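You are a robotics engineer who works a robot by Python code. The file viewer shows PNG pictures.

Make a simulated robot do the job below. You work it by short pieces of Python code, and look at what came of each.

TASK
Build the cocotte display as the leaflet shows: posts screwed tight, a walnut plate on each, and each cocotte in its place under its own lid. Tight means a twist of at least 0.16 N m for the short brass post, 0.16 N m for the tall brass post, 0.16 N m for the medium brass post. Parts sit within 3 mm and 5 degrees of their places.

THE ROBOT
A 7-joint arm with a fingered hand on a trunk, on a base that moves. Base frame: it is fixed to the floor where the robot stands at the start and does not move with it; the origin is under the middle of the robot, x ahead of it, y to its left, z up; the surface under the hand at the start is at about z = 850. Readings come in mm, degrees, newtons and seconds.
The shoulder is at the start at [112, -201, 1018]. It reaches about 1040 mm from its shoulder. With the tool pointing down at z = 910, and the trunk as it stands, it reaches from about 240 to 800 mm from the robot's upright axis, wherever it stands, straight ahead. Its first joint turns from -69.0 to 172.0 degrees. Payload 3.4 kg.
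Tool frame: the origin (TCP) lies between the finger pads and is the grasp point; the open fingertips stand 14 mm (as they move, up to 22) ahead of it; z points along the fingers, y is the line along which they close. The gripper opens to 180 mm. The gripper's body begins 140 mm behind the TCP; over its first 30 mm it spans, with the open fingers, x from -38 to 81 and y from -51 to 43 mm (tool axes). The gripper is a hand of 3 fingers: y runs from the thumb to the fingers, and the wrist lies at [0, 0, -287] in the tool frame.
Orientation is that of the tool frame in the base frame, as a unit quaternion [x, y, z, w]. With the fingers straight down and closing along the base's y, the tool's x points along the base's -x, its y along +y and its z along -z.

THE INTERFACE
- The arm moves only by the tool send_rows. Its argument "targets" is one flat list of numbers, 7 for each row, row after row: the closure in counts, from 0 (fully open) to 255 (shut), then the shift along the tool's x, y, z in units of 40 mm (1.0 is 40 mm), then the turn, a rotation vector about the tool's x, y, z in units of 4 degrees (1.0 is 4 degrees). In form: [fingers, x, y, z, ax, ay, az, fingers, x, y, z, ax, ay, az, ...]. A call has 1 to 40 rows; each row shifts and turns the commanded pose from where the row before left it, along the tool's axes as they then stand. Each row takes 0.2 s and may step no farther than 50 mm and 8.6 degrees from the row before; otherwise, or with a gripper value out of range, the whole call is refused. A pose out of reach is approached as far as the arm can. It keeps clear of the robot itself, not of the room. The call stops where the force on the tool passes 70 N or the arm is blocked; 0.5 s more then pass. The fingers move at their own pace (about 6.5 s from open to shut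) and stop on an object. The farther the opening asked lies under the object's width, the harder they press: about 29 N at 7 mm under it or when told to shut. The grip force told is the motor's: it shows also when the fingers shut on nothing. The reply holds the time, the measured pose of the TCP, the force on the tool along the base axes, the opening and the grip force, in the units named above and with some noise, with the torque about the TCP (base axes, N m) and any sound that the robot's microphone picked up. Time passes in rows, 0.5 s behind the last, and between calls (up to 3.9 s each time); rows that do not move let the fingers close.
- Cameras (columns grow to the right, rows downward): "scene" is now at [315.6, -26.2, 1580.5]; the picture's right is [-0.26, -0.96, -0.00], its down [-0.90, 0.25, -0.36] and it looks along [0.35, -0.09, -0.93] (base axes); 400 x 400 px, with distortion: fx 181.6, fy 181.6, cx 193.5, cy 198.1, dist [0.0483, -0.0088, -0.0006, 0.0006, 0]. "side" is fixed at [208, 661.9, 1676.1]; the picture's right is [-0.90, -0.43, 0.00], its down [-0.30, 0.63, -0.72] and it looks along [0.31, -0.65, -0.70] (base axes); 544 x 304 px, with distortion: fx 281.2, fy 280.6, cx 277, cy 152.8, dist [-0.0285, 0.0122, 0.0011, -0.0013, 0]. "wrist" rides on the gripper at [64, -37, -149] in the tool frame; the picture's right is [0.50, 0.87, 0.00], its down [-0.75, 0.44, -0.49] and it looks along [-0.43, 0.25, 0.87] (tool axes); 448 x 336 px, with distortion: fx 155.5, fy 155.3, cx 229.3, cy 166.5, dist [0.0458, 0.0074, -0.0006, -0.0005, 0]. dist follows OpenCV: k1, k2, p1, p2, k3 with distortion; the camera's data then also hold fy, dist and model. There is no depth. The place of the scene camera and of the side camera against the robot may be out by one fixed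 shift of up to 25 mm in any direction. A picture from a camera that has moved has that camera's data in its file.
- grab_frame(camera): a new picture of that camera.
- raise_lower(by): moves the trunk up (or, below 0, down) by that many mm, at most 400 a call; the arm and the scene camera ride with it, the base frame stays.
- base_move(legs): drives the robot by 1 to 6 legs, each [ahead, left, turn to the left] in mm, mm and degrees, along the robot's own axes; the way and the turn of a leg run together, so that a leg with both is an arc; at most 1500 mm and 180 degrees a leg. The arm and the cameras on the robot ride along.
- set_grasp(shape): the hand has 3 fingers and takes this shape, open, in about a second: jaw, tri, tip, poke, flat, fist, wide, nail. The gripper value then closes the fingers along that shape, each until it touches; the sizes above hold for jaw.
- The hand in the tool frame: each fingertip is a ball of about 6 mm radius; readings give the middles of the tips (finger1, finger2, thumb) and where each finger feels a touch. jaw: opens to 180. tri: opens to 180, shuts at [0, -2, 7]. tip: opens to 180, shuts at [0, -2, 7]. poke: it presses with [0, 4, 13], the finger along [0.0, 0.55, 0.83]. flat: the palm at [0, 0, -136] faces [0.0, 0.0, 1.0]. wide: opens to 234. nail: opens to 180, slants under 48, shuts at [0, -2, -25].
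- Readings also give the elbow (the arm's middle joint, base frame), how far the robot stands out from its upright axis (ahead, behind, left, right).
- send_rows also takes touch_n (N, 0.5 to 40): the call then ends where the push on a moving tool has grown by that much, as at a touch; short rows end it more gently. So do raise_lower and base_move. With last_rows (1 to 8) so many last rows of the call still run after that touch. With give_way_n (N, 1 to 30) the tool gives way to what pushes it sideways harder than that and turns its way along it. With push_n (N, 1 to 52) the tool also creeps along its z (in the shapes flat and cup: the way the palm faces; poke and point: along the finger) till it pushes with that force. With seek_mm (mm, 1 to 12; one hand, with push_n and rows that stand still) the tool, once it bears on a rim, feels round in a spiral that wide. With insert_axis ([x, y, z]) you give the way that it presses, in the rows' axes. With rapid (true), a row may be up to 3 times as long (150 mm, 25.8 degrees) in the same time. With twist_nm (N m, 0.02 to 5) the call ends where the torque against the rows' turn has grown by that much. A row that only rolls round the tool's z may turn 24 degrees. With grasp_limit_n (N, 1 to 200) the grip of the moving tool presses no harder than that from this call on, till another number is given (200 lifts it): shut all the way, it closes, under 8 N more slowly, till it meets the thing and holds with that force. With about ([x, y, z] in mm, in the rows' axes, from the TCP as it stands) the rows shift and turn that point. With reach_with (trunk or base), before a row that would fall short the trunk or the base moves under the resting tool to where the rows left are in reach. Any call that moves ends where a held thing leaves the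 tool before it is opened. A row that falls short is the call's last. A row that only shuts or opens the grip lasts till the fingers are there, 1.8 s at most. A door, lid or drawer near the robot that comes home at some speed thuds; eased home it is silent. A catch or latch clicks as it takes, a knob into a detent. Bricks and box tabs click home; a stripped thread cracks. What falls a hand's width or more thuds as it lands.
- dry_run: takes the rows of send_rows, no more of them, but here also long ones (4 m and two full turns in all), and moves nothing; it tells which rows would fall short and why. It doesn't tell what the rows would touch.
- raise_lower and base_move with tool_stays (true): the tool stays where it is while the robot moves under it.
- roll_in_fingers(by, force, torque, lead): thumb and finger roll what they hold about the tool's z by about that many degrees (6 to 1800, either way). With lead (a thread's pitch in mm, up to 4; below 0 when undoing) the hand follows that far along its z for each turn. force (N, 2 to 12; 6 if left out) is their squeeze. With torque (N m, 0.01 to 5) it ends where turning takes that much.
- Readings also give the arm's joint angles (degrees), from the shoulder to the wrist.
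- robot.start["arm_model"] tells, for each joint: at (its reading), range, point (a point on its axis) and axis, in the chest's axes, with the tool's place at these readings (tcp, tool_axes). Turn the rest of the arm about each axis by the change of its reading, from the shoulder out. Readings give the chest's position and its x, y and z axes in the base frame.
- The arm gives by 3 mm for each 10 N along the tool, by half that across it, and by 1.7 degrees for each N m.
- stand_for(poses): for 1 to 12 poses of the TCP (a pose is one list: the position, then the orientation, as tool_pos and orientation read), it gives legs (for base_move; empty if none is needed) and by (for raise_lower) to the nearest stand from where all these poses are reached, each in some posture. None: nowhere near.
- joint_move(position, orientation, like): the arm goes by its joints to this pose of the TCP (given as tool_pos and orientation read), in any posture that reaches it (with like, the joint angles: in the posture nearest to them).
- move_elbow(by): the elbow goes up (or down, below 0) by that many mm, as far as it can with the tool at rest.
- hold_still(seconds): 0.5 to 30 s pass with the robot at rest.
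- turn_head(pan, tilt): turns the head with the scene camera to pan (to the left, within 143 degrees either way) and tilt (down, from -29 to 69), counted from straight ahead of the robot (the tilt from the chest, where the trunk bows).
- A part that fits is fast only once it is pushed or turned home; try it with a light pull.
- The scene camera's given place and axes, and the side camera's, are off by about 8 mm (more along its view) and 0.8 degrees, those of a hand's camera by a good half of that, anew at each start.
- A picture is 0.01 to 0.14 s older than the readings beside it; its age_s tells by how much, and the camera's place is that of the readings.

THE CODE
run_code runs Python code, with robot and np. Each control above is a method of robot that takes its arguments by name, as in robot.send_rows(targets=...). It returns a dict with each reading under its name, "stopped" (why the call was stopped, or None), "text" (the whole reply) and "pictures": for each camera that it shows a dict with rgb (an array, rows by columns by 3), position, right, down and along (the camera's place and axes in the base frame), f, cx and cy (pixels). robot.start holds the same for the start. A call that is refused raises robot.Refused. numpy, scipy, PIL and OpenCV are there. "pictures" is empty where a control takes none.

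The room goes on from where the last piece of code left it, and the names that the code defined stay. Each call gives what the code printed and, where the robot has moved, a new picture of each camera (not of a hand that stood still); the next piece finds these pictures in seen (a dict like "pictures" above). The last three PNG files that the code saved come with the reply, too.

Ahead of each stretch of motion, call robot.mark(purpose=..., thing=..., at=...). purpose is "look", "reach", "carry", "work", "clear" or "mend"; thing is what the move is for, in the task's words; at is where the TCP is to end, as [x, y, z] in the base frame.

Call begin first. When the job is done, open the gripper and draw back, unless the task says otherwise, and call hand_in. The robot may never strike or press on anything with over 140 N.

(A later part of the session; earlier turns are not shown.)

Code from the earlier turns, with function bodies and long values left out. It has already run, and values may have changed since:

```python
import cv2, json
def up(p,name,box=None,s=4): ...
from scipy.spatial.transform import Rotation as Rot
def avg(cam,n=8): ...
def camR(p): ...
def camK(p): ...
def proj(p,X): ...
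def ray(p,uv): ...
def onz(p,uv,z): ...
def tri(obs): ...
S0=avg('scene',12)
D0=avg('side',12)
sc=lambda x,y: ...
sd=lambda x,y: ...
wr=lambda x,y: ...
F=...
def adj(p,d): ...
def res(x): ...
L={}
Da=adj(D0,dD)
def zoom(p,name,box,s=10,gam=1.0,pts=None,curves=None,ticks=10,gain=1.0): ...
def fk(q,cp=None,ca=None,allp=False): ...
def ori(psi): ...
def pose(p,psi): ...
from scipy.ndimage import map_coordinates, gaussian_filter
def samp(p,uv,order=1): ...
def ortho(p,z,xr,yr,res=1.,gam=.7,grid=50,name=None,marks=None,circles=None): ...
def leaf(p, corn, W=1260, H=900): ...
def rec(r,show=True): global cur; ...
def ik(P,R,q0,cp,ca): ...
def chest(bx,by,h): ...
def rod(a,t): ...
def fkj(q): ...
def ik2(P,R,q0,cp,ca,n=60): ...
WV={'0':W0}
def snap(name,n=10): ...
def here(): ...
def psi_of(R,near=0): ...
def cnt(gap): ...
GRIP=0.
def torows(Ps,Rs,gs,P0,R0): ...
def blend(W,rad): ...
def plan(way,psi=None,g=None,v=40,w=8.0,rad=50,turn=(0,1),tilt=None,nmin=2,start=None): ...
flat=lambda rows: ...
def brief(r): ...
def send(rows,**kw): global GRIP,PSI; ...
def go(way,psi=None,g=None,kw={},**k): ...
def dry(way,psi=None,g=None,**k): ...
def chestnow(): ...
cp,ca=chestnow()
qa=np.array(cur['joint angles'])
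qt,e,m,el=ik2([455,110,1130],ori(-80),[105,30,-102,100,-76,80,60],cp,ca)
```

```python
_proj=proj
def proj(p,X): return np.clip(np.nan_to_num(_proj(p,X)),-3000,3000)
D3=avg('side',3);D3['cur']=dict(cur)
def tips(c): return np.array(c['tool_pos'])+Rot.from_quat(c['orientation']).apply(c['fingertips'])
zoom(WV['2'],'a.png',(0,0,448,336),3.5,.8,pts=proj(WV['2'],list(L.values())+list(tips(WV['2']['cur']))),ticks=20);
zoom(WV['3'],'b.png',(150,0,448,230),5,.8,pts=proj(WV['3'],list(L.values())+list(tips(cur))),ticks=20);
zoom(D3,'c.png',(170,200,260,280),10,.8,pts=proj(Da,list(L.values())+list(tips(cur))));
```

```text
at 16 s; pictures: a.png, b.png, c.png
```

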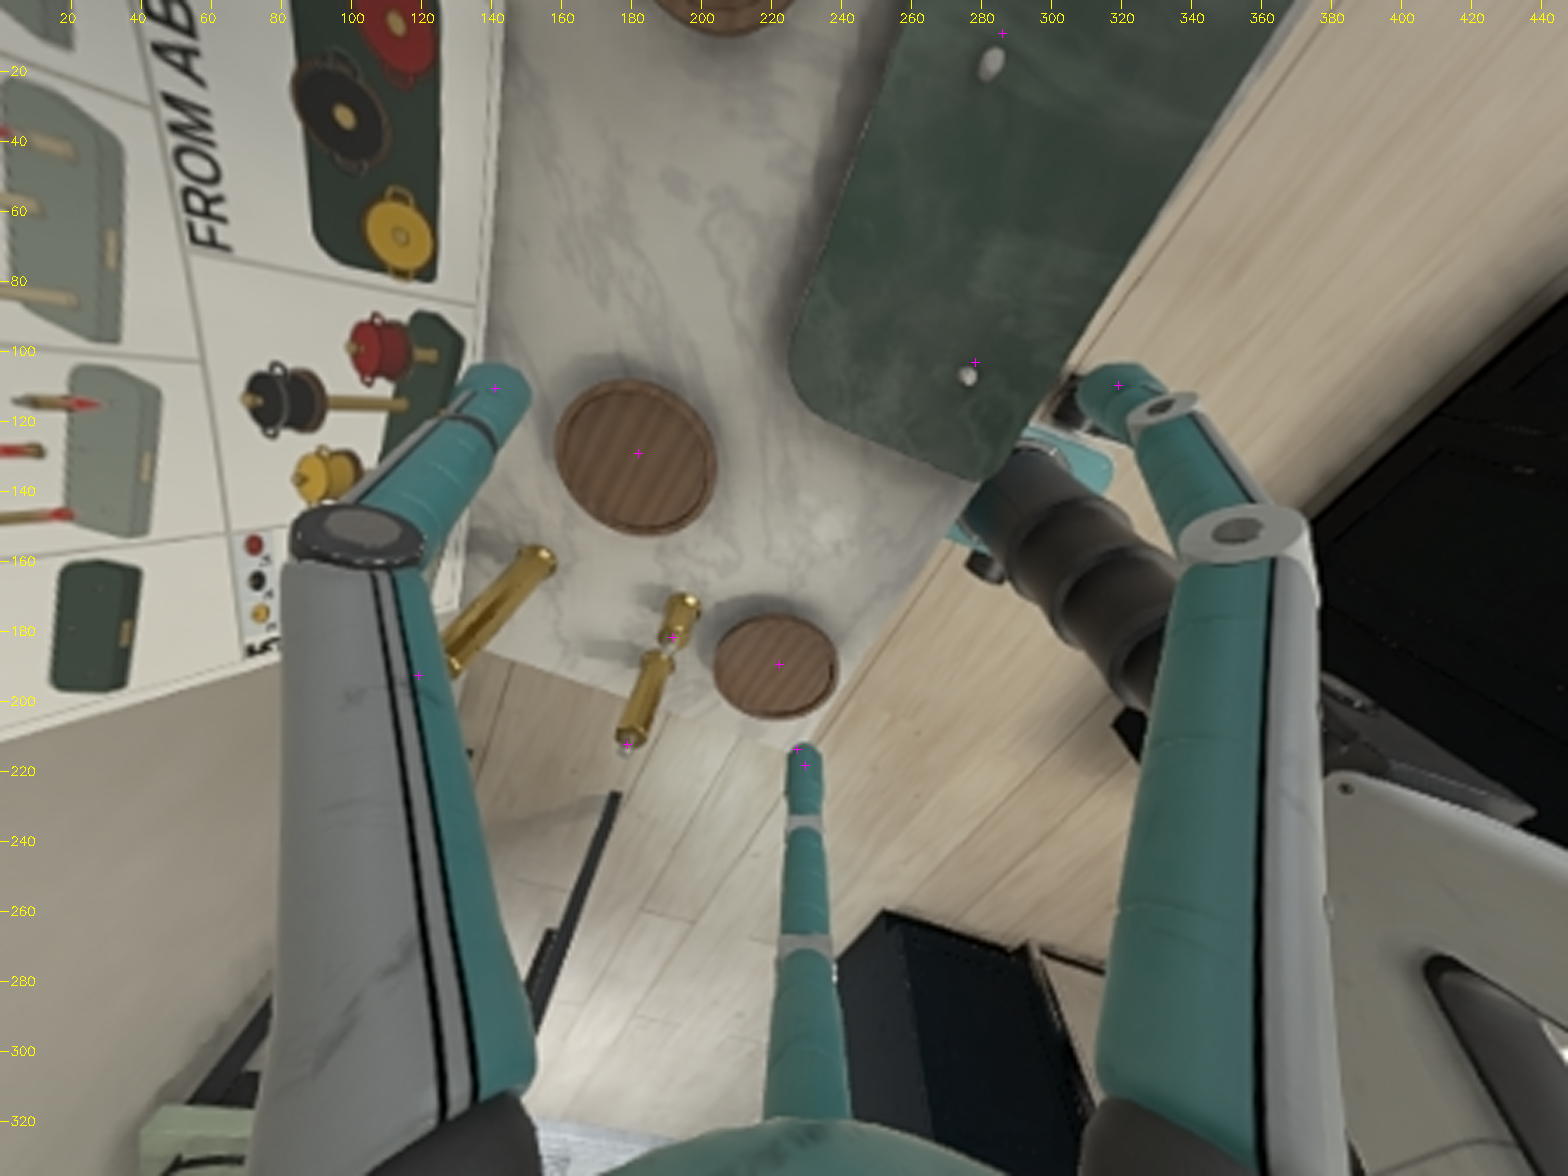

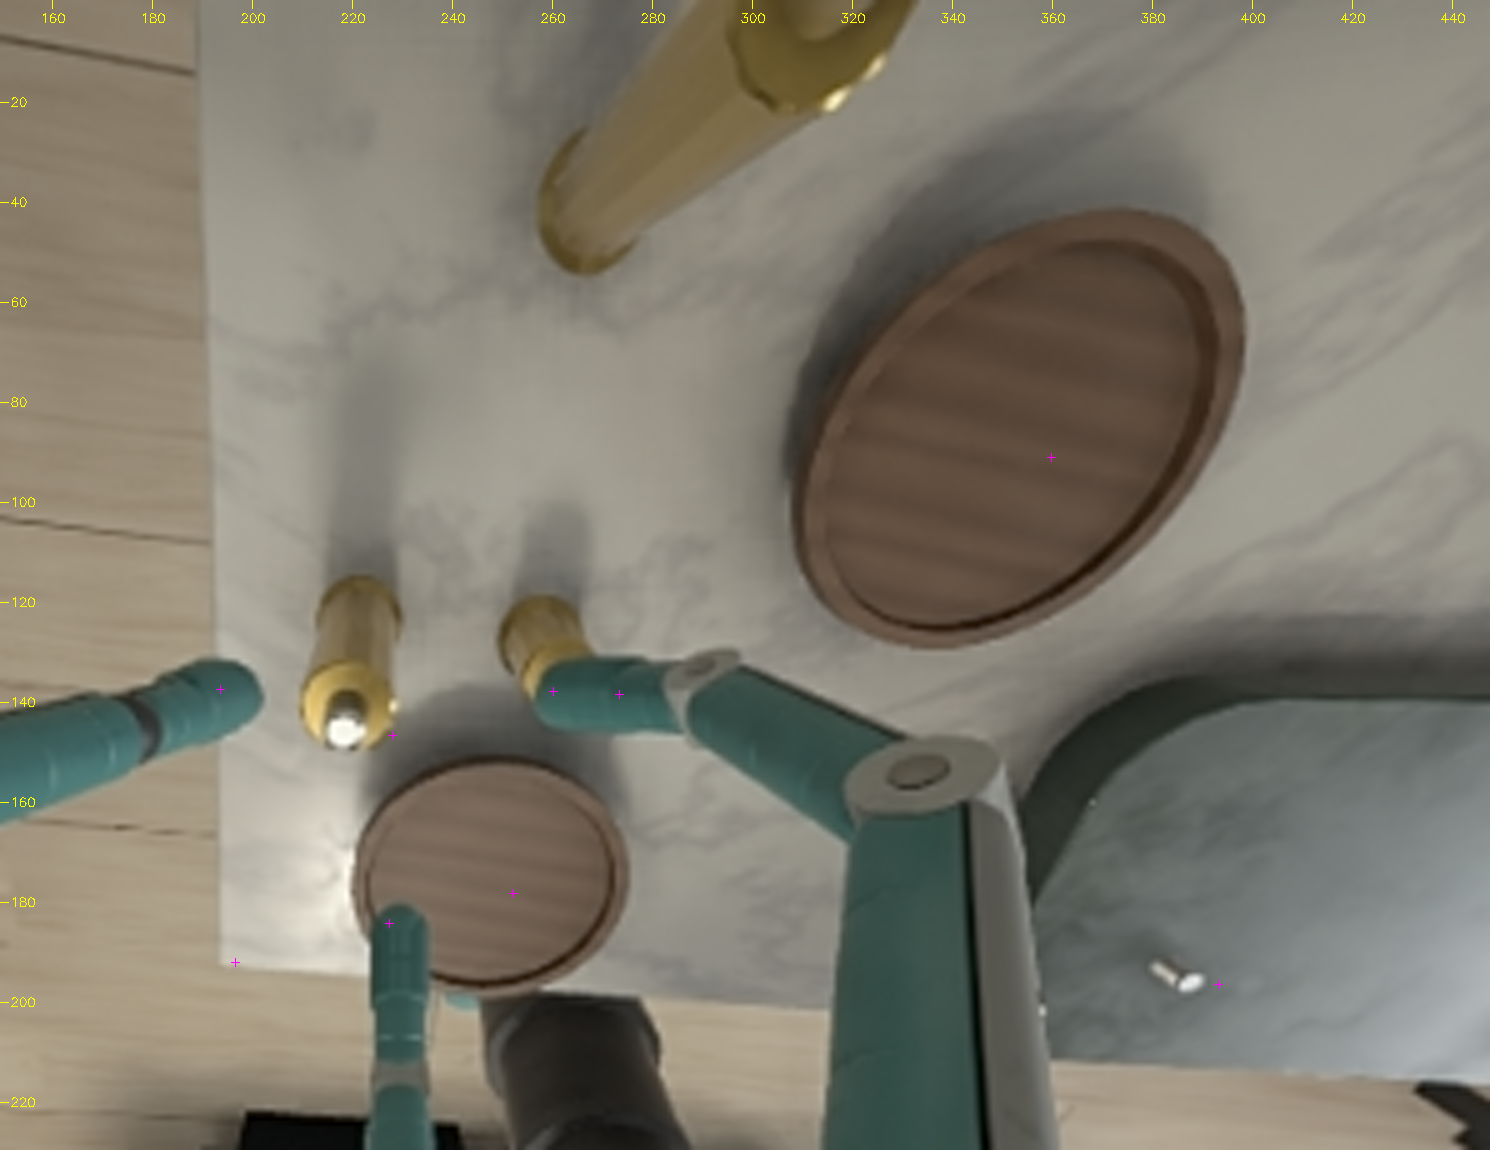

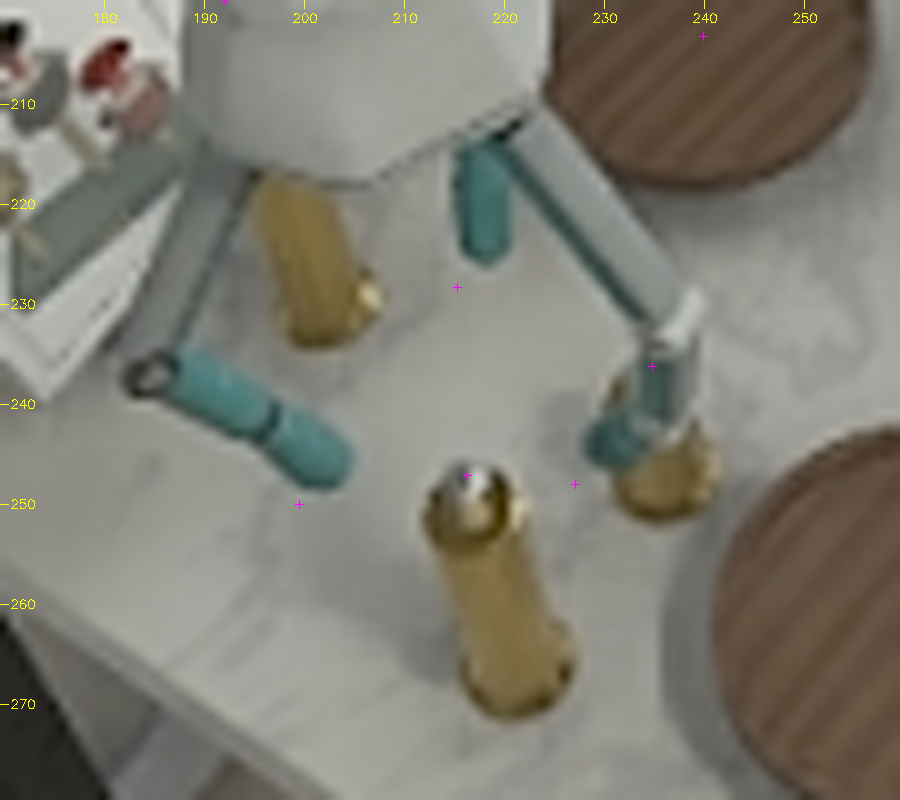

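```python
w3=lambda x,y:np.array([x/5+149.5,y/5-.5])
OBS={k:[({'W':'0'}.get(c,c),uv) for c,uv in F[k]] for k in ['tFL','tFR','tBR','studL','studC','studR','tall','med','short','kB','kY','kR','lTL','lTR','lBR','pl1','pl2','pl3','cY','cB','cR']}
for k,uv in dict(studR=(791,230),studC=(892,434),studL=(1085,449),kB=(617,467),kY=(95,425),lBR=(796,663),lTR=(688,1019),pl1=(774,567),cR=(591,697),tFL=(1415,622)).items(): OBS[k].append(('1',wr(*uv)))
for k,uv in dict(studC=(992,62),studL=(968,375),med=(626,750),short=(668,648)).items(): OBS[k].append(('2',wr(*uv)))
for k,uv in dict(med=(343,732),tFL=(220,965),studL=(1184,980)).items(): OBS[k].append(('3',w3(*uv)))
KN=[('D',tips(D3['cur'])[i],np.array(uv)) for i,uv in zip(range(3),[(218,223.6),(230.8,243.6),(201.8,245.6)])]
RAW={'S':S0,'D':D0}
def adjl(p,d):
    # correction in the camera's own axes
    R=camR(p);q=dict(p);q['position']=p['position']+R.T@d[:3]
    R2=Rot.from_rotvec(np.radians(d[3:6])).as_matrix().T@R
    q['right'],q['down'],q['along']=R2;return q
def se2(p,d):
    q=dict(p);R=Rot.from_euler('z',d[2],degrees=True).as_matrix();c=np.array([400,0,0.])
    q['position']=R@(p['position']-c)+c+[d[0],d[1],0]
    for k in ['right','down','along']:q[k]=R@p[k]
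    return q
class Par:
    def __init__(s): s.v={};s.pr={}
    def add(s,k,v,sig=None,mu=None):
        if k not in s.v: s.v[k]=np.atleast_1d(np.array(v,float))
        if sig is not None: s.pr[k]=(np.atleast_1d(np.array(v if mu is None else mu,float)),np.array(sig,float))
PA=Par()
PA.add('mount',np.zeros(6),[3,3,4,.35,.35,.35]);PA.add('dS',np.zeros(6),[15]*3+[.7]*3);PA.add('dD',np.zeros(6),[15]*3+[.7]*3);PA.add('st0',np.zeros(3),[3,3,.3]);PA.add('zt',850,4)
STAND={'0':'st0'}
def cam(n,v=None):
    v=v or PA.v
    if n in RAW: return adj(RAW[n],v['d'+n])
    p=adjl(WV[n],v['mount'])
    if 'v'+n in v: p=adj(p,v['v'+n])
    if n in STAND: p=se2(p,v[STAND[n]])
    return p
def camdeps(n): return ['d'+n] if n in RAW else ['mount','v'+n]+([STAND[n]] if n in STAND else [])
for k in OBS: PA.add('p'+k,L[k])
def terms():
    T=[]
    for k,o in OBS.items():
        for n,uv in o:
            sg=1.5 if k[:2] in('pl','cY','cB','cR') else .8
            T.append(([n],['p'+k],lambda v,c,k=k,n=n,uv=uv,sg=sg:(proj(c[n],v['p'+k])[0]-uv)/sg,'pt'))
        if k in('tFL','tFR','tBR'):T.append(([],['p'+k,'zt'],lambda v,c,k=k:(v['p'+k][2]-v['zt'])/.5,'pt'))
    for n,X,uv in KN: T.append(([n],[],lambda v,c,n=n,X=X,uv=uv:(proj(c[n],X)[0]-uv)/.5,'kn'))
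    return T
def solve(T,its=6,fixed=(),verb=True):
    for n in WV: PA.add('v'+n,np.zeros(6),[.5]*3+[.08]*3)
    used=set()
    TT=[]
    for ns,ks,f,tag in T:
        d=set(ks)
        for n in ns:d|=set(camdeps(n))
        used|=d;TT.append((ns,d,f,tag))
    ks=[k for k in PA.v if k in used and k not in fixed];off=np.cumsum([0]+[len(PA.v[k]) for k in ks]);N=off[-1]
    names=set(n for t in T for n in t[0]);v=PA.v
    for it in range(its):
        c={n:cam(n) for n in names};r0=[np.atleast_1d(t[2](v,c)) for t in TT];ro=np.cumsum([0]+[len(r) for r in r0]);r=np.concatenate(r0)
        J=np.zeros((len(r),N))
        for i,k in enumerate(ks):
            idx=[j for j,t in enumerate(TT) if k in t[1]];cn=[n for n in names if k in camdeps(n)]
            for a in range(len(v[k])):
                v[k][a]+=1e-3;c2=dict(c);c2.update({n:cam(n) for n in cn})
                for j in idx:J[ro[j]:ro[j+1],off[i]+a]=(TT[j][2](v,c2)-r0[j])/1e-3
                v[k][a]-=1e-3
        w=1/(1+(r/2)**2) if it>1 else 1/np.sqrt(1+(r/2)**2)
        H=J.T@(J*w[:,None])+1e-6*np.eye(N);g=J.T@(w*r)
        for i,k in enumerate(ks):
            if k in PA.pr:
                mu,sg=PA.pr[k];sl=slice(off[i],off[i+1]);H[sl,sl]+=np.diag(np.ones(len(mu))/sg**2);g[sl]+=(v[k]-mu)/sg**2
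        dx=-np.linalg.solve(H,g)
        for i,k in enumerate(ks):v[k]+=dx[off[i]:off[i+1]]
    sd_=np.sqrt(np.diag(np.linalg.inv(H)));PA.sd={k:sd_[off[i]:off[i+1]] for i,k in enumerate(ks)}
    if verb:
        tags={}
        for t,x in zip(TT,r0):tags.setdefault(t[3],[]).append(x)
        print({k:(len(np.concatenate(x)),round(float(np.median(abs(np.concatenate(x)))*1.48),2)) for k,x in tags.items()})
def showp(ks=None):
    for k in ks or PA.sd: print(k,PA.v[k],'+-',PA.sd.get(k))
solve(terms(),8);showp()
```

```text
{'pt': (141, 0.23), 'kn': (6, 1.2)}
mount [ 0.31 -0.54 -2.03  0.04  0.1   0.06] +- [1.56 2.01 2.36 0.21 0.17 0.21]
dS [-4.5  -5.42 -3.03  0.02  0.25 -0.15] +- [5.74 4.27 3.89 0.29 0.47 0.24]
dD [-8.22  0.04 -7.23 -0.5  -0.01 -0.17] +- [5.23 3.14 6.17 0.27 0.38 0.24]
st0 [ 0.24  1.59 -0.08] +- [1.71 1.98 0.18]
zt [847.65] +- [2.81]
ptFL [331.4  473.02 847.64] +- [2.14 2.33 2.81]
ptFR [ 214.13 -653.47  847.65] +- [4.05 6.86 2.85]
ptBR [ 825.66 -717.48  847.63] +- [6.05 7.33 2.85]
pstudL [357.08  55.91 888.81] +- [1.24 1.4  2.81]
pstudC [420.77 -80.87 887.01] +- [1.48 1.58 3.37]
pstudR [ 346.   -212.94  886.65] +- [1.83 1.92 4.36]
ptall [ 624.78  324.92 1014.18] +- [2.78 2.16 3.91]
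pmed [500.69 398.7  963.07] +- [1.43 1.38 2.57]
pshort [493.82 326.44 912.79] +- [1.85 1.92 3.54]
pkB [ 554.93 -257.7   882.44] +- [2.81 2.28 4.77]
pkY [ 715.26 -584.26  882.63] +- [ 8.11  9.84 10.51]
pkR [ 321.3  -546.34  884.26] +- [3.27 4.28 7.72]
plTL [ 834.38  389.91 1110.97] +- [4.01 2.63 4.12]
plTR [ 824.32  -27.61 1111.97] +- [3.15 2.5  3.06]
plBR [674.65 -23.7  854.53] +- [2.86 2.39 4.13]
ppl1 [ 576.91 -102.01  874.49] +- [4.09 3.41 6.63]
ppl2 [556.16 196.98 878.61] +- [5.15 4.29 9.16]
ppl3 [395.1  347.76 877.76] +- [2.96 3.38 4.41]
pcY [ 458.41 -428.47  894.63] +- [4.44 4.53 8.92]
pcB [ 320.12 -395.91  898.9 ] +- [3.33 3.9  8.24]
pcR [ 777.48 -194.62  902.66] +- [8.06 4.76 9.45]
v0 [ 0.01  0.04  0.04  0.02  0.01 -0.01] +- [0.5  0.5  0.49 0.07 0.08 0.08]
v1 [-0.01  0.03  0.06  0.   -0.01  0.01] +- [0.49 0.49 0.48 0.07 0.08 0.08]
v2 [ 0.05 -0.03 -0.02 -0.01 -0.01  0.01] +- [0.49 0.49 0.49 0.08 0.08 0.08]
v3 [ 0.02  0.01 -0.05  0.01 -0.01 -0.01] +- [0.49 0.49 0.49 0.08 0.08 0.08]
at 16 s; pictures: none, as the robot has not moved
```

```python
from matplotlib.path import Path as MPath
```

```text
Traceback (most recent call last):
  File "code19", line 2, in <module>
    from matplotlib.path import Path as MPath
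ModuleNotFoundError: No module named 'matplotlib'
at 16 s; pictures: none, as the robot has not moved
```

```python
def norm(p,uv):
    n=cv2.undistortPointsIter(np.array(uv,float).reshape(-1,1,2),camK(p),np.array(p['dist']),None,None,(3,100,1e-9)).reshape(-1,2);return np.c_[n,np.ones(len(n))]
def nz(p,n,z):
    d=n@np.array([p['right'],p['down'],p['along']]);return p['position'][:2]+d[:,:2]*((z-p['position'][2])/d[:,2])[:,None]
GX=np.arange(200,960,1.5);GY=np.arange(-740,490,1.5)
def tabimg(n):
    p=cam(n);X,Y=np.meshgrid(GX,GY,indexing='ij');Pn=np.c_[X.ravel(),Y.ravel(),np.full(X.size,PA.v['zt'][0])]
    uv=proj(p,Pn);c=(Pn-p['position'])@camR(p).T;uv[(c[:,2]<1)|(np.hypot(c[:,0],c[:,1])>2*c[:,2])]=-10
    a=p['rgbf'];g=a.mean(2);sat=(a.max(2)-a.min(2))/(a.max(2)+1)
    m=((sat<.17)&(g>70)).astype(np.uint8)
    if n in WV: m[140:,75:160]=0;m[140:,305:385]=0;m[185:,217:243]=0
    m=cv2.erode(m,np.ones((5,5),np.uint8),borderValue=0)
    U=uv.reshape(X.shape+(2,)).astype(np.float32)
    I=cv2.remap(np.log(g+5).astype(np.float32),U[...,0],U[...,1],cv2.INTER_CUBIC);M=cv2.remap(m,U[...,0],U[...,1],cv2.INTER_NEAREST)
    poly=np.array([[345,460],[228,-645],[812,-705],[928,398]]);pm=np.zeros_like(M);cv2.fillPoly(pm,[np.round((poly-[GX[0],GY[0]])[:,::-1]/1.5).astype(np.int32)],1);M=(M*pm).astype(np.float32)
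    f=lambda s:gaussian_filter(I*M,s)/(gaussian_filter(M,s)+1e-6)
    return ((f(1.3)-f(5))*M).astype(np.float32),M
TEX={}
def match(a,b,cache,h=16,s=5,thr=.8):
    for n in(a,b):
        if n not in cache:cache[n]=tabimg(n)
    (A,Ma),(B,Mb)=cache[a],cache[b];out=[];ca_,cb_=cam(a),cam(b);z=PA.v['zt'][0]
    for i in range(h+s,A.shape[0]-h-s,18):
        for j in range(h+s,A.shape[1]-h-s,18):
            if Ma[i-h:i+h+1,j-h:j+h+1].mean()<.98 or Mb[i-h:i+h+1,j-h:j+h+1].mean()<.98: continue
            R=cv2.matchTemplate(B[i-h-s:i+h+s+1,j-h-s:j+h+s+1],A[i-h:i+h+1,j-h:j+h+1],cv2.TM_CCOEFF_NORMED)
            u,w=np.unravel_index(R.argmax(),R.shape)
            if R[u,w]<thr or min(u,w)<1 or max(u,w)>2*s-1: continue
            g=np.array([R[u+1,w]-R[u-1,w],R[u,w+1]-R[u,w-1]])/2;hx=(R[u+1,w+1]+R[u-1,w-1]-R[u+1,w-1]-R[u-1,w+1])/4
            H=-np.array([[R[u+1,w]+R[u-1,w]-2*R[u,w],hx],[hx,R[u,w+1]+R[u,w-1]-2*R[u,w]]])
            if np.linalg.eigvalsh(H)[0]<.02: continue
            d=(np.array([u,w])-s+np.linalg.solve(H,g))*1.5
            out.append((norm(ca_,proj(ca_,[GX[i],GY[j],z]))[0],norm(cb_,proj(cb_,[GX[i]+d[0],GY[j]+d[1],z]))[0]))
    if len(out)>=3: TEX[a,b]=np.array(out)
    return len(out)
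def texterms():
    return [([a,b],['zt'],lambda v,c,a=a,b=b,m=m:((nz(c[a],m[:,0],v['zt'][0])-nz(c[b],m[:,1],v['zt'][0]))/(1.3 if a in RAW or b in RAW else .8)).ravel(),'tex') for (a,b),m in TEX.items()]
import itertools
cache={}
print([(a,b,match(a,b,cache)) for a,b in itertools.combinations(list(RAW)+list(WV),2)])
solve(terms()+texterms(),6);showp(['mount','dS','dD','st0','zt','pmed','pstudL','v0','v1','v2','v3'])
```

```text
[('S', 'D', 85), ('S', '0', 42), ('S', '1', 46), ('S', '2', 23), ('S', '3', 5), ('D', '0', 33), ('D', '1', 35), ('D', '2', 21), ('D', '3', 7), ('0', '1', 9), ('0', '2', 3), ('0', '3', 0), ('1', '2', 19), ('1', '3', 3), ('2', '3', 5)]
{'pt': (141, 0.25), 'kn': (6, 1.24), 'tex': (672, 0.25)}
mount [-0.78 -1.27 -1.94  0.17  0.08  0.17] +- [0.88 1.46 1.71 0.09 0.1  0.14]
dS [-5.43 -9.6  -5.4   0.19  0.19 -0.15] +- [1.46 1.45 2.39 0.08 0.1  0.16]
dD [-7.24 -2.51 -3.54 -0.25  0.14 -0.15] +- [1.86 1.28 2.93 0.06 0.06 0.16]
st0 [-0.27  0.87 -0.02] +- [1.3  1.26 0.1 ]
zt [845.49] +- [1.77]
pmed [501.29 399.31 961.03] +- [1.25 1.25 2.29]
pstudL [356.9   54.86 886.38] +- [1.12 1.19 2.28]
v0 [-0.01  0.02  0.06  0.04  0.01  0.  ] +- [0.49 0.49 0.44 0.06 0.07 0.08]
v1 [ 0.02  0.13 -0.03 -0.01 -0.04 -0.03] +- [0.48 0.48 0.4  0.06 0.06 0.06]
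v2 [ 0.06 -0.16 -0.08 -0.07 -0.02  0.01] +- [0.46 0.46 0.44 0.07 0.07 0.06]
v3 [-0.04  0.15  0.06  0.01  0.02  0.02] +- [0.47 0.47 0.45 0.07 0.07 0.06]
at 16 s; pictures: none, as the robot has not moved
```

```python
def texterms():
    return [([a,b],['zt'],lambda v,c,a=a,b=b,m=m:((nz(c[a],m[:,0],v['zt'][0])-nz(c[b],m[:,1],v['zt'][0]))/(.6 if a in RAW or b in RAW else .4)).ravel(),'tex') for (a,b),m in TEX.items()]
def circ(c,r,z,n=73,a0=0,a1=360):
    a=np.radians(np.linspace(a0,a1,n));return np.c_[c[0]+r*np.cos(a),c[1]+r*np.sin(a),np.full(n,z)]
def sdist(p,n,c,prof,k=7):
    # signed distance (about pixels) of rays from a solid of revolution; prof list of (r,z)
    prof=np.array(prof,float)
    if len(prof)>1: prof=np.concatenate([np.linspace(prof[i],prof[i+1],k) for i in range(len(prof)-1)])
    d=n@np.array([p['right'],p['down'],p['along']]);t=(prof[:,1][None]-p['position'][2])/d[:,2:3]
    Q=p['position'][:2]+d[:,None,:2]*t[...,None]-np.array(c)[:2];rr=np.linalg.norm(Q,axis=2)
    return ((rr-prof[:,0])/abs(t)*p['f']).min(1)
def outline(p,c,prof,k=7):
    pts=np.concatenate([proj(p,circ(c,r,z,120)) for r,z in prof]).astype(np.float32)
    if len(prof)==1: return pts.astype(float)
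    n=norm(p,pts)[:,:2].astype(np.float32);h=cv2.convexHull(n*1000)[:,0]/1000;h=np.r_[h,h[:1]]
    h=np.concatenate([np.linspace(h[i],h[i+1],2+int(np.linalg.norm(h[i]-h[i+1])*80))[:-1] for i in range(len(h)-1)]+[h[:1]])
    return proj(p,p['position']+np.c_[h,np.ones(len(h))]@camR(p)*100)
def resample(o,step):
    s=np.r_[0,np.cumsum(np.linalg.norm(np.diff(o,axis=0),axis=1))];u=np.arange(.3,s[-1]-.3,step)
    f=lambda u:np.c_[np.interp(u,s,o[:,0]),np.interp(u,s,o[:,1])];P=f(u);t=f(u+.3)-f(u-.3);t/=np.linalg.norm(t,axis=1)[:,None]+1e-9
    N=np.c_[t[:,1],-t[:,0]]
    if ((P-P.mean(0))*N).sum()<0:N=-N
    return P,N
def cls(c):
    r,g,b=c[...,0],c[...,1],c[...,2];mx=c.max(-1)+1e-6;sat=(mx-c.min(-1))/mx
    return dict(teal=(g>r*1.25)&(b>r*1.2),brown=(r>g*1.15)&(r<g*1.75)&(g>b*1.08),red=(r>g*1.5),yellow=(g>b*1.45)&(r>g)&(r<g*1.45),black=(mx<75)&(sat<.25),table=(sat<.2)&(mx>62),green=(g>r*1.08)&(g<r*1.45)&(g>b*.98),any=mx>0)
def edges(p,o,inside,outside='any',w=2.5,step=1.5,mind=12):
    P,N=resample(o,step);ts=np.arange(-w-2.5,w+2.51,.125);H,W=p['rgb'].shape[:2]
    ok=(P[:,0]>6)&(P[:,0]<W-7)&(P[:,1]>6)&(P[:,1]<H-7);P=P[ok];N=N[ok]
    if not len(P):return np.zeros((0,2))
    A=samp(p,P[:,None]+N[:,None]*ts[None,:,None],3);Y=A@[.3,.59,.11]
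    G=np.linalg.norm(A[:,6:]-A[:,:-6],axis=2);G=np.pad(G,((0,0),(3,3)));G[:,abs(ts)>w]=0
    i=G.argmax(1);ar=np.arange(len(P));ci=A[ar,np.clip(i-14,0,None)];co=A[ar,np.clip(i+14,0,len(ts)-1)]
    ok=(abs(ts[i])<w-.1)&cls(ci)[inside]&cls(co)[outside]&~cls(co)['teal']&(np.linalg.norm(ci-co,axis=1)>mind*1.7)
    return (P+N*ts[i][:,None])[ok]
# objects: centre key, profile function, keys, colour
PA.add('plate',[58,33,56,24],[3,4,3,4]);PA.add('lid',[50,12,8],[3,4,4]);PA.add('pot',[49,52,45,3],[3,4,3,2])
PROF={'plate':lambda v,z:[(v['plate'][0],z+v['plate'][1]),(v['plate'][2],z+v['plate'][3])],
'lid':lambda v,z:[(v['lid'][0],z+v['lid'][1]),(v['lid'][0],z+v['lid'][2])],
'pot':lambda v,z:[(v['pot'][0],z+v['pot'][1]),(v['pot'][2],z+v['pot'][3])]}
OBJ={'pl1':('plate','brown'),'pl2':('plate','brown'),'pl3':('plate','brown'),'kB':('lid','black'),'kY':('lid','yellow'),'kR':('lid','red'),'cY':('pot','yellow'),'cB':('pot','black'),'cR':('pot','red')}
for k in OBJ: PA.add('c'+k,PA.v['p'+k][:2].copy())
EDG={}
def getedges(ns,ks=None,w=2.5):
    for n in ns:
        p=cam(n)
        for k in ks or OBJ:
            ty,col=OBJ[k];c=PA.v['c'+k];cc=camR(p)@(np.r_[c,870]-p['position'])
            if cc[2]<60 or np.hypot(*cc[:2])>1.5*cc[2]:continue
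            e=edges(p,outline(p,c,PROF[ty](PA.v,PA.v['zt'][0])),col,'table',w)
            EDG.pop((n,k),None)
            if len(e)>15: EDG[n,k]=(e,norm(p,e))
def edgeterms():
    return [([n],['zt','c'+k,OBJ[k][0]],lambda v,c,n=n,k=k,e=e:sdist(c[n],e[1],v['c'+k],PROF[OBJ[k][0]](v,v['zt'][0]))/.6,'e'+OBJ[k][0]) for (n,k),e in EDG.items()]
for w in(3,1.8):
    getedges(list(RAW)+list(WV),w=w);solve(terms()+texterms()+edgeterms(),5)
showp(['mount','dS','dD','st0','zt','pmed','pstudL','v0','v1','v2','v3','plate','lid','pot']+['c'+k for k in OBJ])
def postcurves(p,c,z0,h): return [proj(p,circ(c,r,z0+z)) for r,z in[(16,0),(16,3),(13,h),(5.5,h+14)]]
p=cam('3');zt=PA.v['zt'][0]
zoom(p,'a.png',(195,100,285,205),12,.8,pts=EDG['3','pl3'][0],curves=postcurves(p,PA.v['pmed'],zt,102));
zoom(p,'b.png',(195,100,285,205),12,.8);
zoom(p,'c.png',(245,0,345,65),12,.7);
```

```text
{'pt': (141, 0.27), 'kn': (6, 1.29), 'tex': (672, 0.51), 'eplate': (956, 0.24), 'elid': (474, 0.27), 'epot': (140, 0.47)}
{'pt': (141, 0.27), 'kn': (6, 1.26), 'tex': (672, 0.52), 'eplate': (1035, 0.2), 'elid': (474, 0.21), 'epot': (157, 0.44)}
mount [-0.13 -2.06 -2.43  0.06  0.02  0.16] +- [0.77 1.31 1.62 0.06 0.09 0.13]
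dS [ -6.77 -10.09  -5.41   0.21   0.11  -0.13] +- [0.85 0.86 2.23 0.04 0.05 0.15]
dD [-8.46 -2.82 -2.3  -0.21  0.11 -0.13] +- [1.57 1.18 2.48 0.03 0.03 0.15]
st0 [-0.29  0.77 -0.01] +- [1.18 0.99 0.09]
zt [845.72] +- [1.69]
pmed [501.3  399.21 961.  ] +- [1.2  1.2  2.21]
pstudL [356.65  54.55 886.75] +- [1.09 1.13 2.21]
v0 [-0.01  0.02 -0.28  0.03  0.03  0.  ] +- [0.49 0.49 0.38 0.05 0.06 0.08]
v1 [ 0.07  0.14 -0.28 -0.03 -0.03 -0.02] +- [0.47 0.48 0.33 0.05 0.05 0.05]
v2 [-0.03 -0.18  0.27 -0.06 -0.02  0.03] +- [0.45 0.45 0.36 0.06 0.06 0.05]
v3 [ 0.04  0.2   0.29  0.01  0.06 -0.02] +- [0.46 0.47 0.41 0.06 0.07 0.05]
plate [58.71 33.82 58.73 22.8 ] +- [0.18 0.25 0.2  0.43]
lid [50.36 10.07  4.54] +- [0.19 0.61 0.54]
pot [48.48 52.69 44.94  1.84] +- [0.66 0.95 0.54 0.79]
cpl1 [ 577.86 -102.83] +- [0.87 0.88]
cpl2 [556.7  195.04] +- [0.57 0.66]
cpl3 [396.26 346.57] +- [0.71 0.58]
ckB [ 554.81 -258.44] +- [1.2  1.08]
ckY [ 715.79 -588.23] +- [2.13 1.94]
ckR [ 321.04 -549.29] +- [1.85 1.53]
ccY [ 458.8  -428.44] +- [1.61 1.42]
ccB [ 321.28 -396.55] +- [1.65 1.66]
ccR [ 780.19 -198.04] +- [1.45 1.45]
at 16 s; pictures: a.png, b.png, c.png
```

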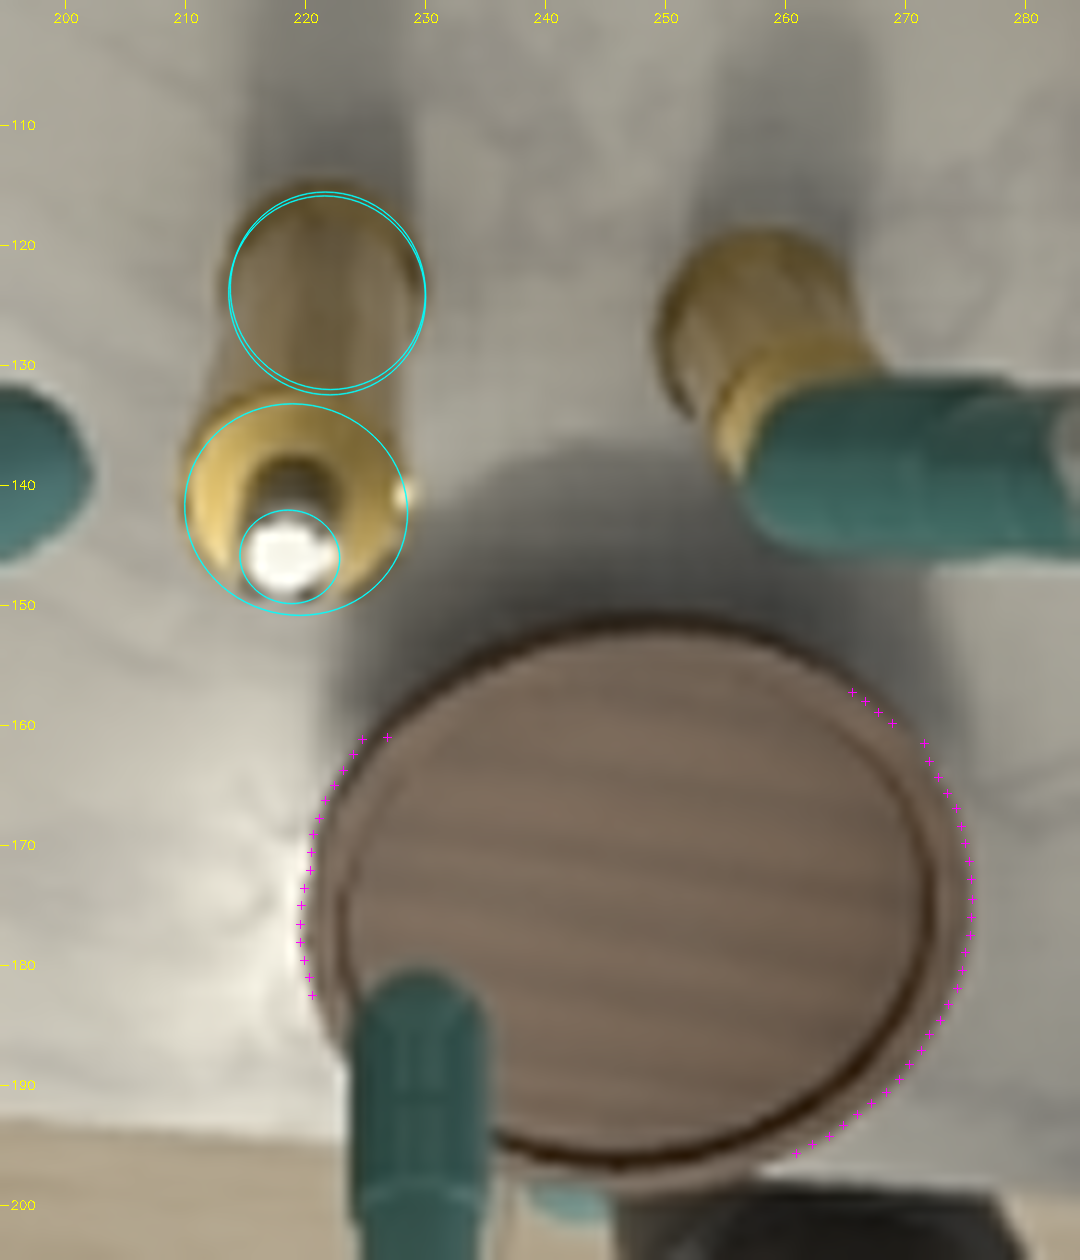

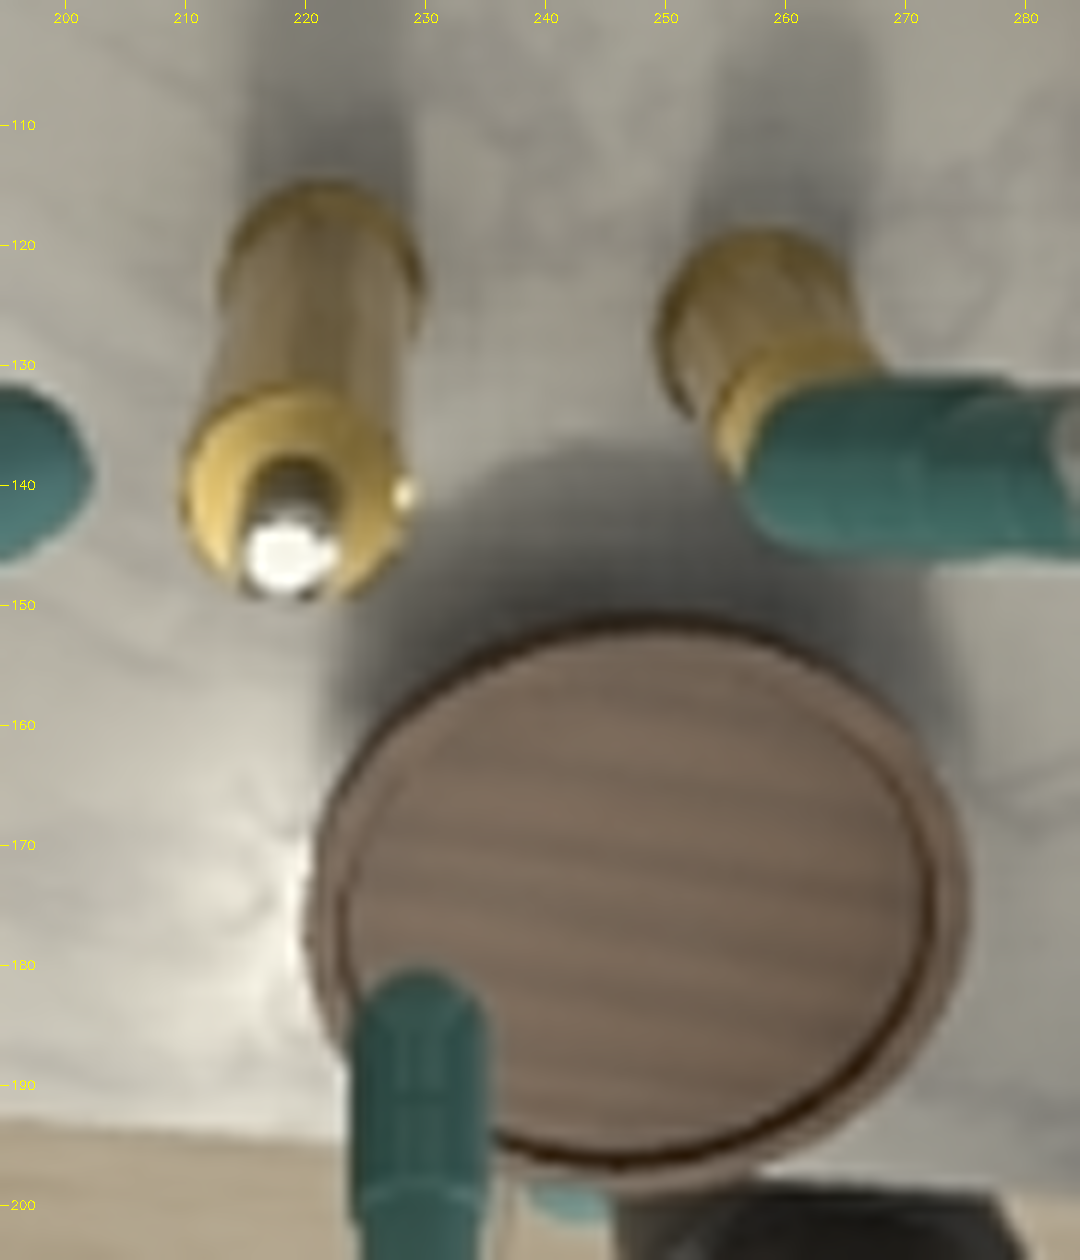

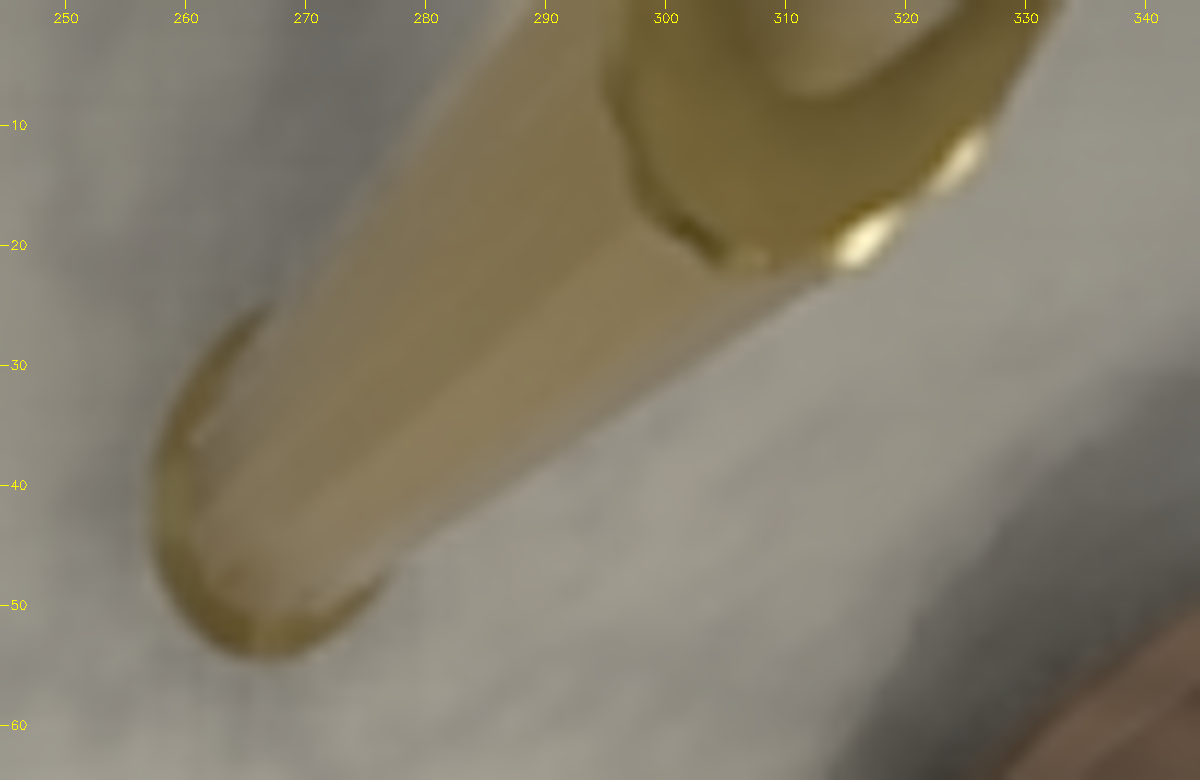

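```python
for n,p in WV.items():
    c=p['cur'];R=Rot.from_quat(c['orientation']);print(n,R.inv().apply(p['position']-c['tool_pos']),np.round(R.inv().apply(camR(p)).ravel(),4).tolist())
ps=[robot.grab_frame(camera='wrist')['pictures']['wrist'] for i in range(4)]
for p in ps: print(p['position'],p['along'].tolist(),p['age_s'])
r=robot.dry_run(targets=[GRIP,0,0,0,0,0,0]);print(r['text'])
zoom(WV['3'],'a.png',(170,120,290,200),12,.8);
zoom(WV['1'],'b.png',(120,95,340,230),7,.8);
```

```text
0 [  63.03  -37.43 -148.4 ] [0.501, 0.8655, 0.0007, -0.7531, 0.4363, -0.4924, -0.4265, 0.2462, 0.8703]
1 [  64.12  -37.43 -148.95] [0.5012, 0.8653, 0.0007, -0.7531, 0.4366, -0.4921, -0.4261, 0.2461, 0.8705]
2 [  64.92  -37.5  -148.79] [0.4997, 0.8662, 0.0021, -0.7541, 0.4362, -0.491, -0.4262, 0.2438, 0.8711]
3 [  64.85  -35.55 -149.73] [0.5006, 0.8657, 0.0008, -0.7549, 0.437, -0.489, -0.4237, 0.2442, 0.8723]
[ 575.2  385.6 1153.7] [-0.4882, -0.0033, -0.8727] 0.117
[ 575.2  385.6 1153.7] [-0.4882, -0.0033, -0.8727] 0.117
[ 575.2  385.6 1153.7] [-0.4882, -0.0033, -0.8727] 0.117
[ 575.2  385.6 1153.7] [-0.4882, -0.0033, -0.8727] 0.117
every row is in reach
fingertips at the last pose, as now bent (base frame): [[521.0, 351.0, 997.0], [461.0, 387.0, 997.0], [522.0, 422.0, 998.0]]
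at 16 s; pictures: scene, wrist, side, a.png, b.png
```

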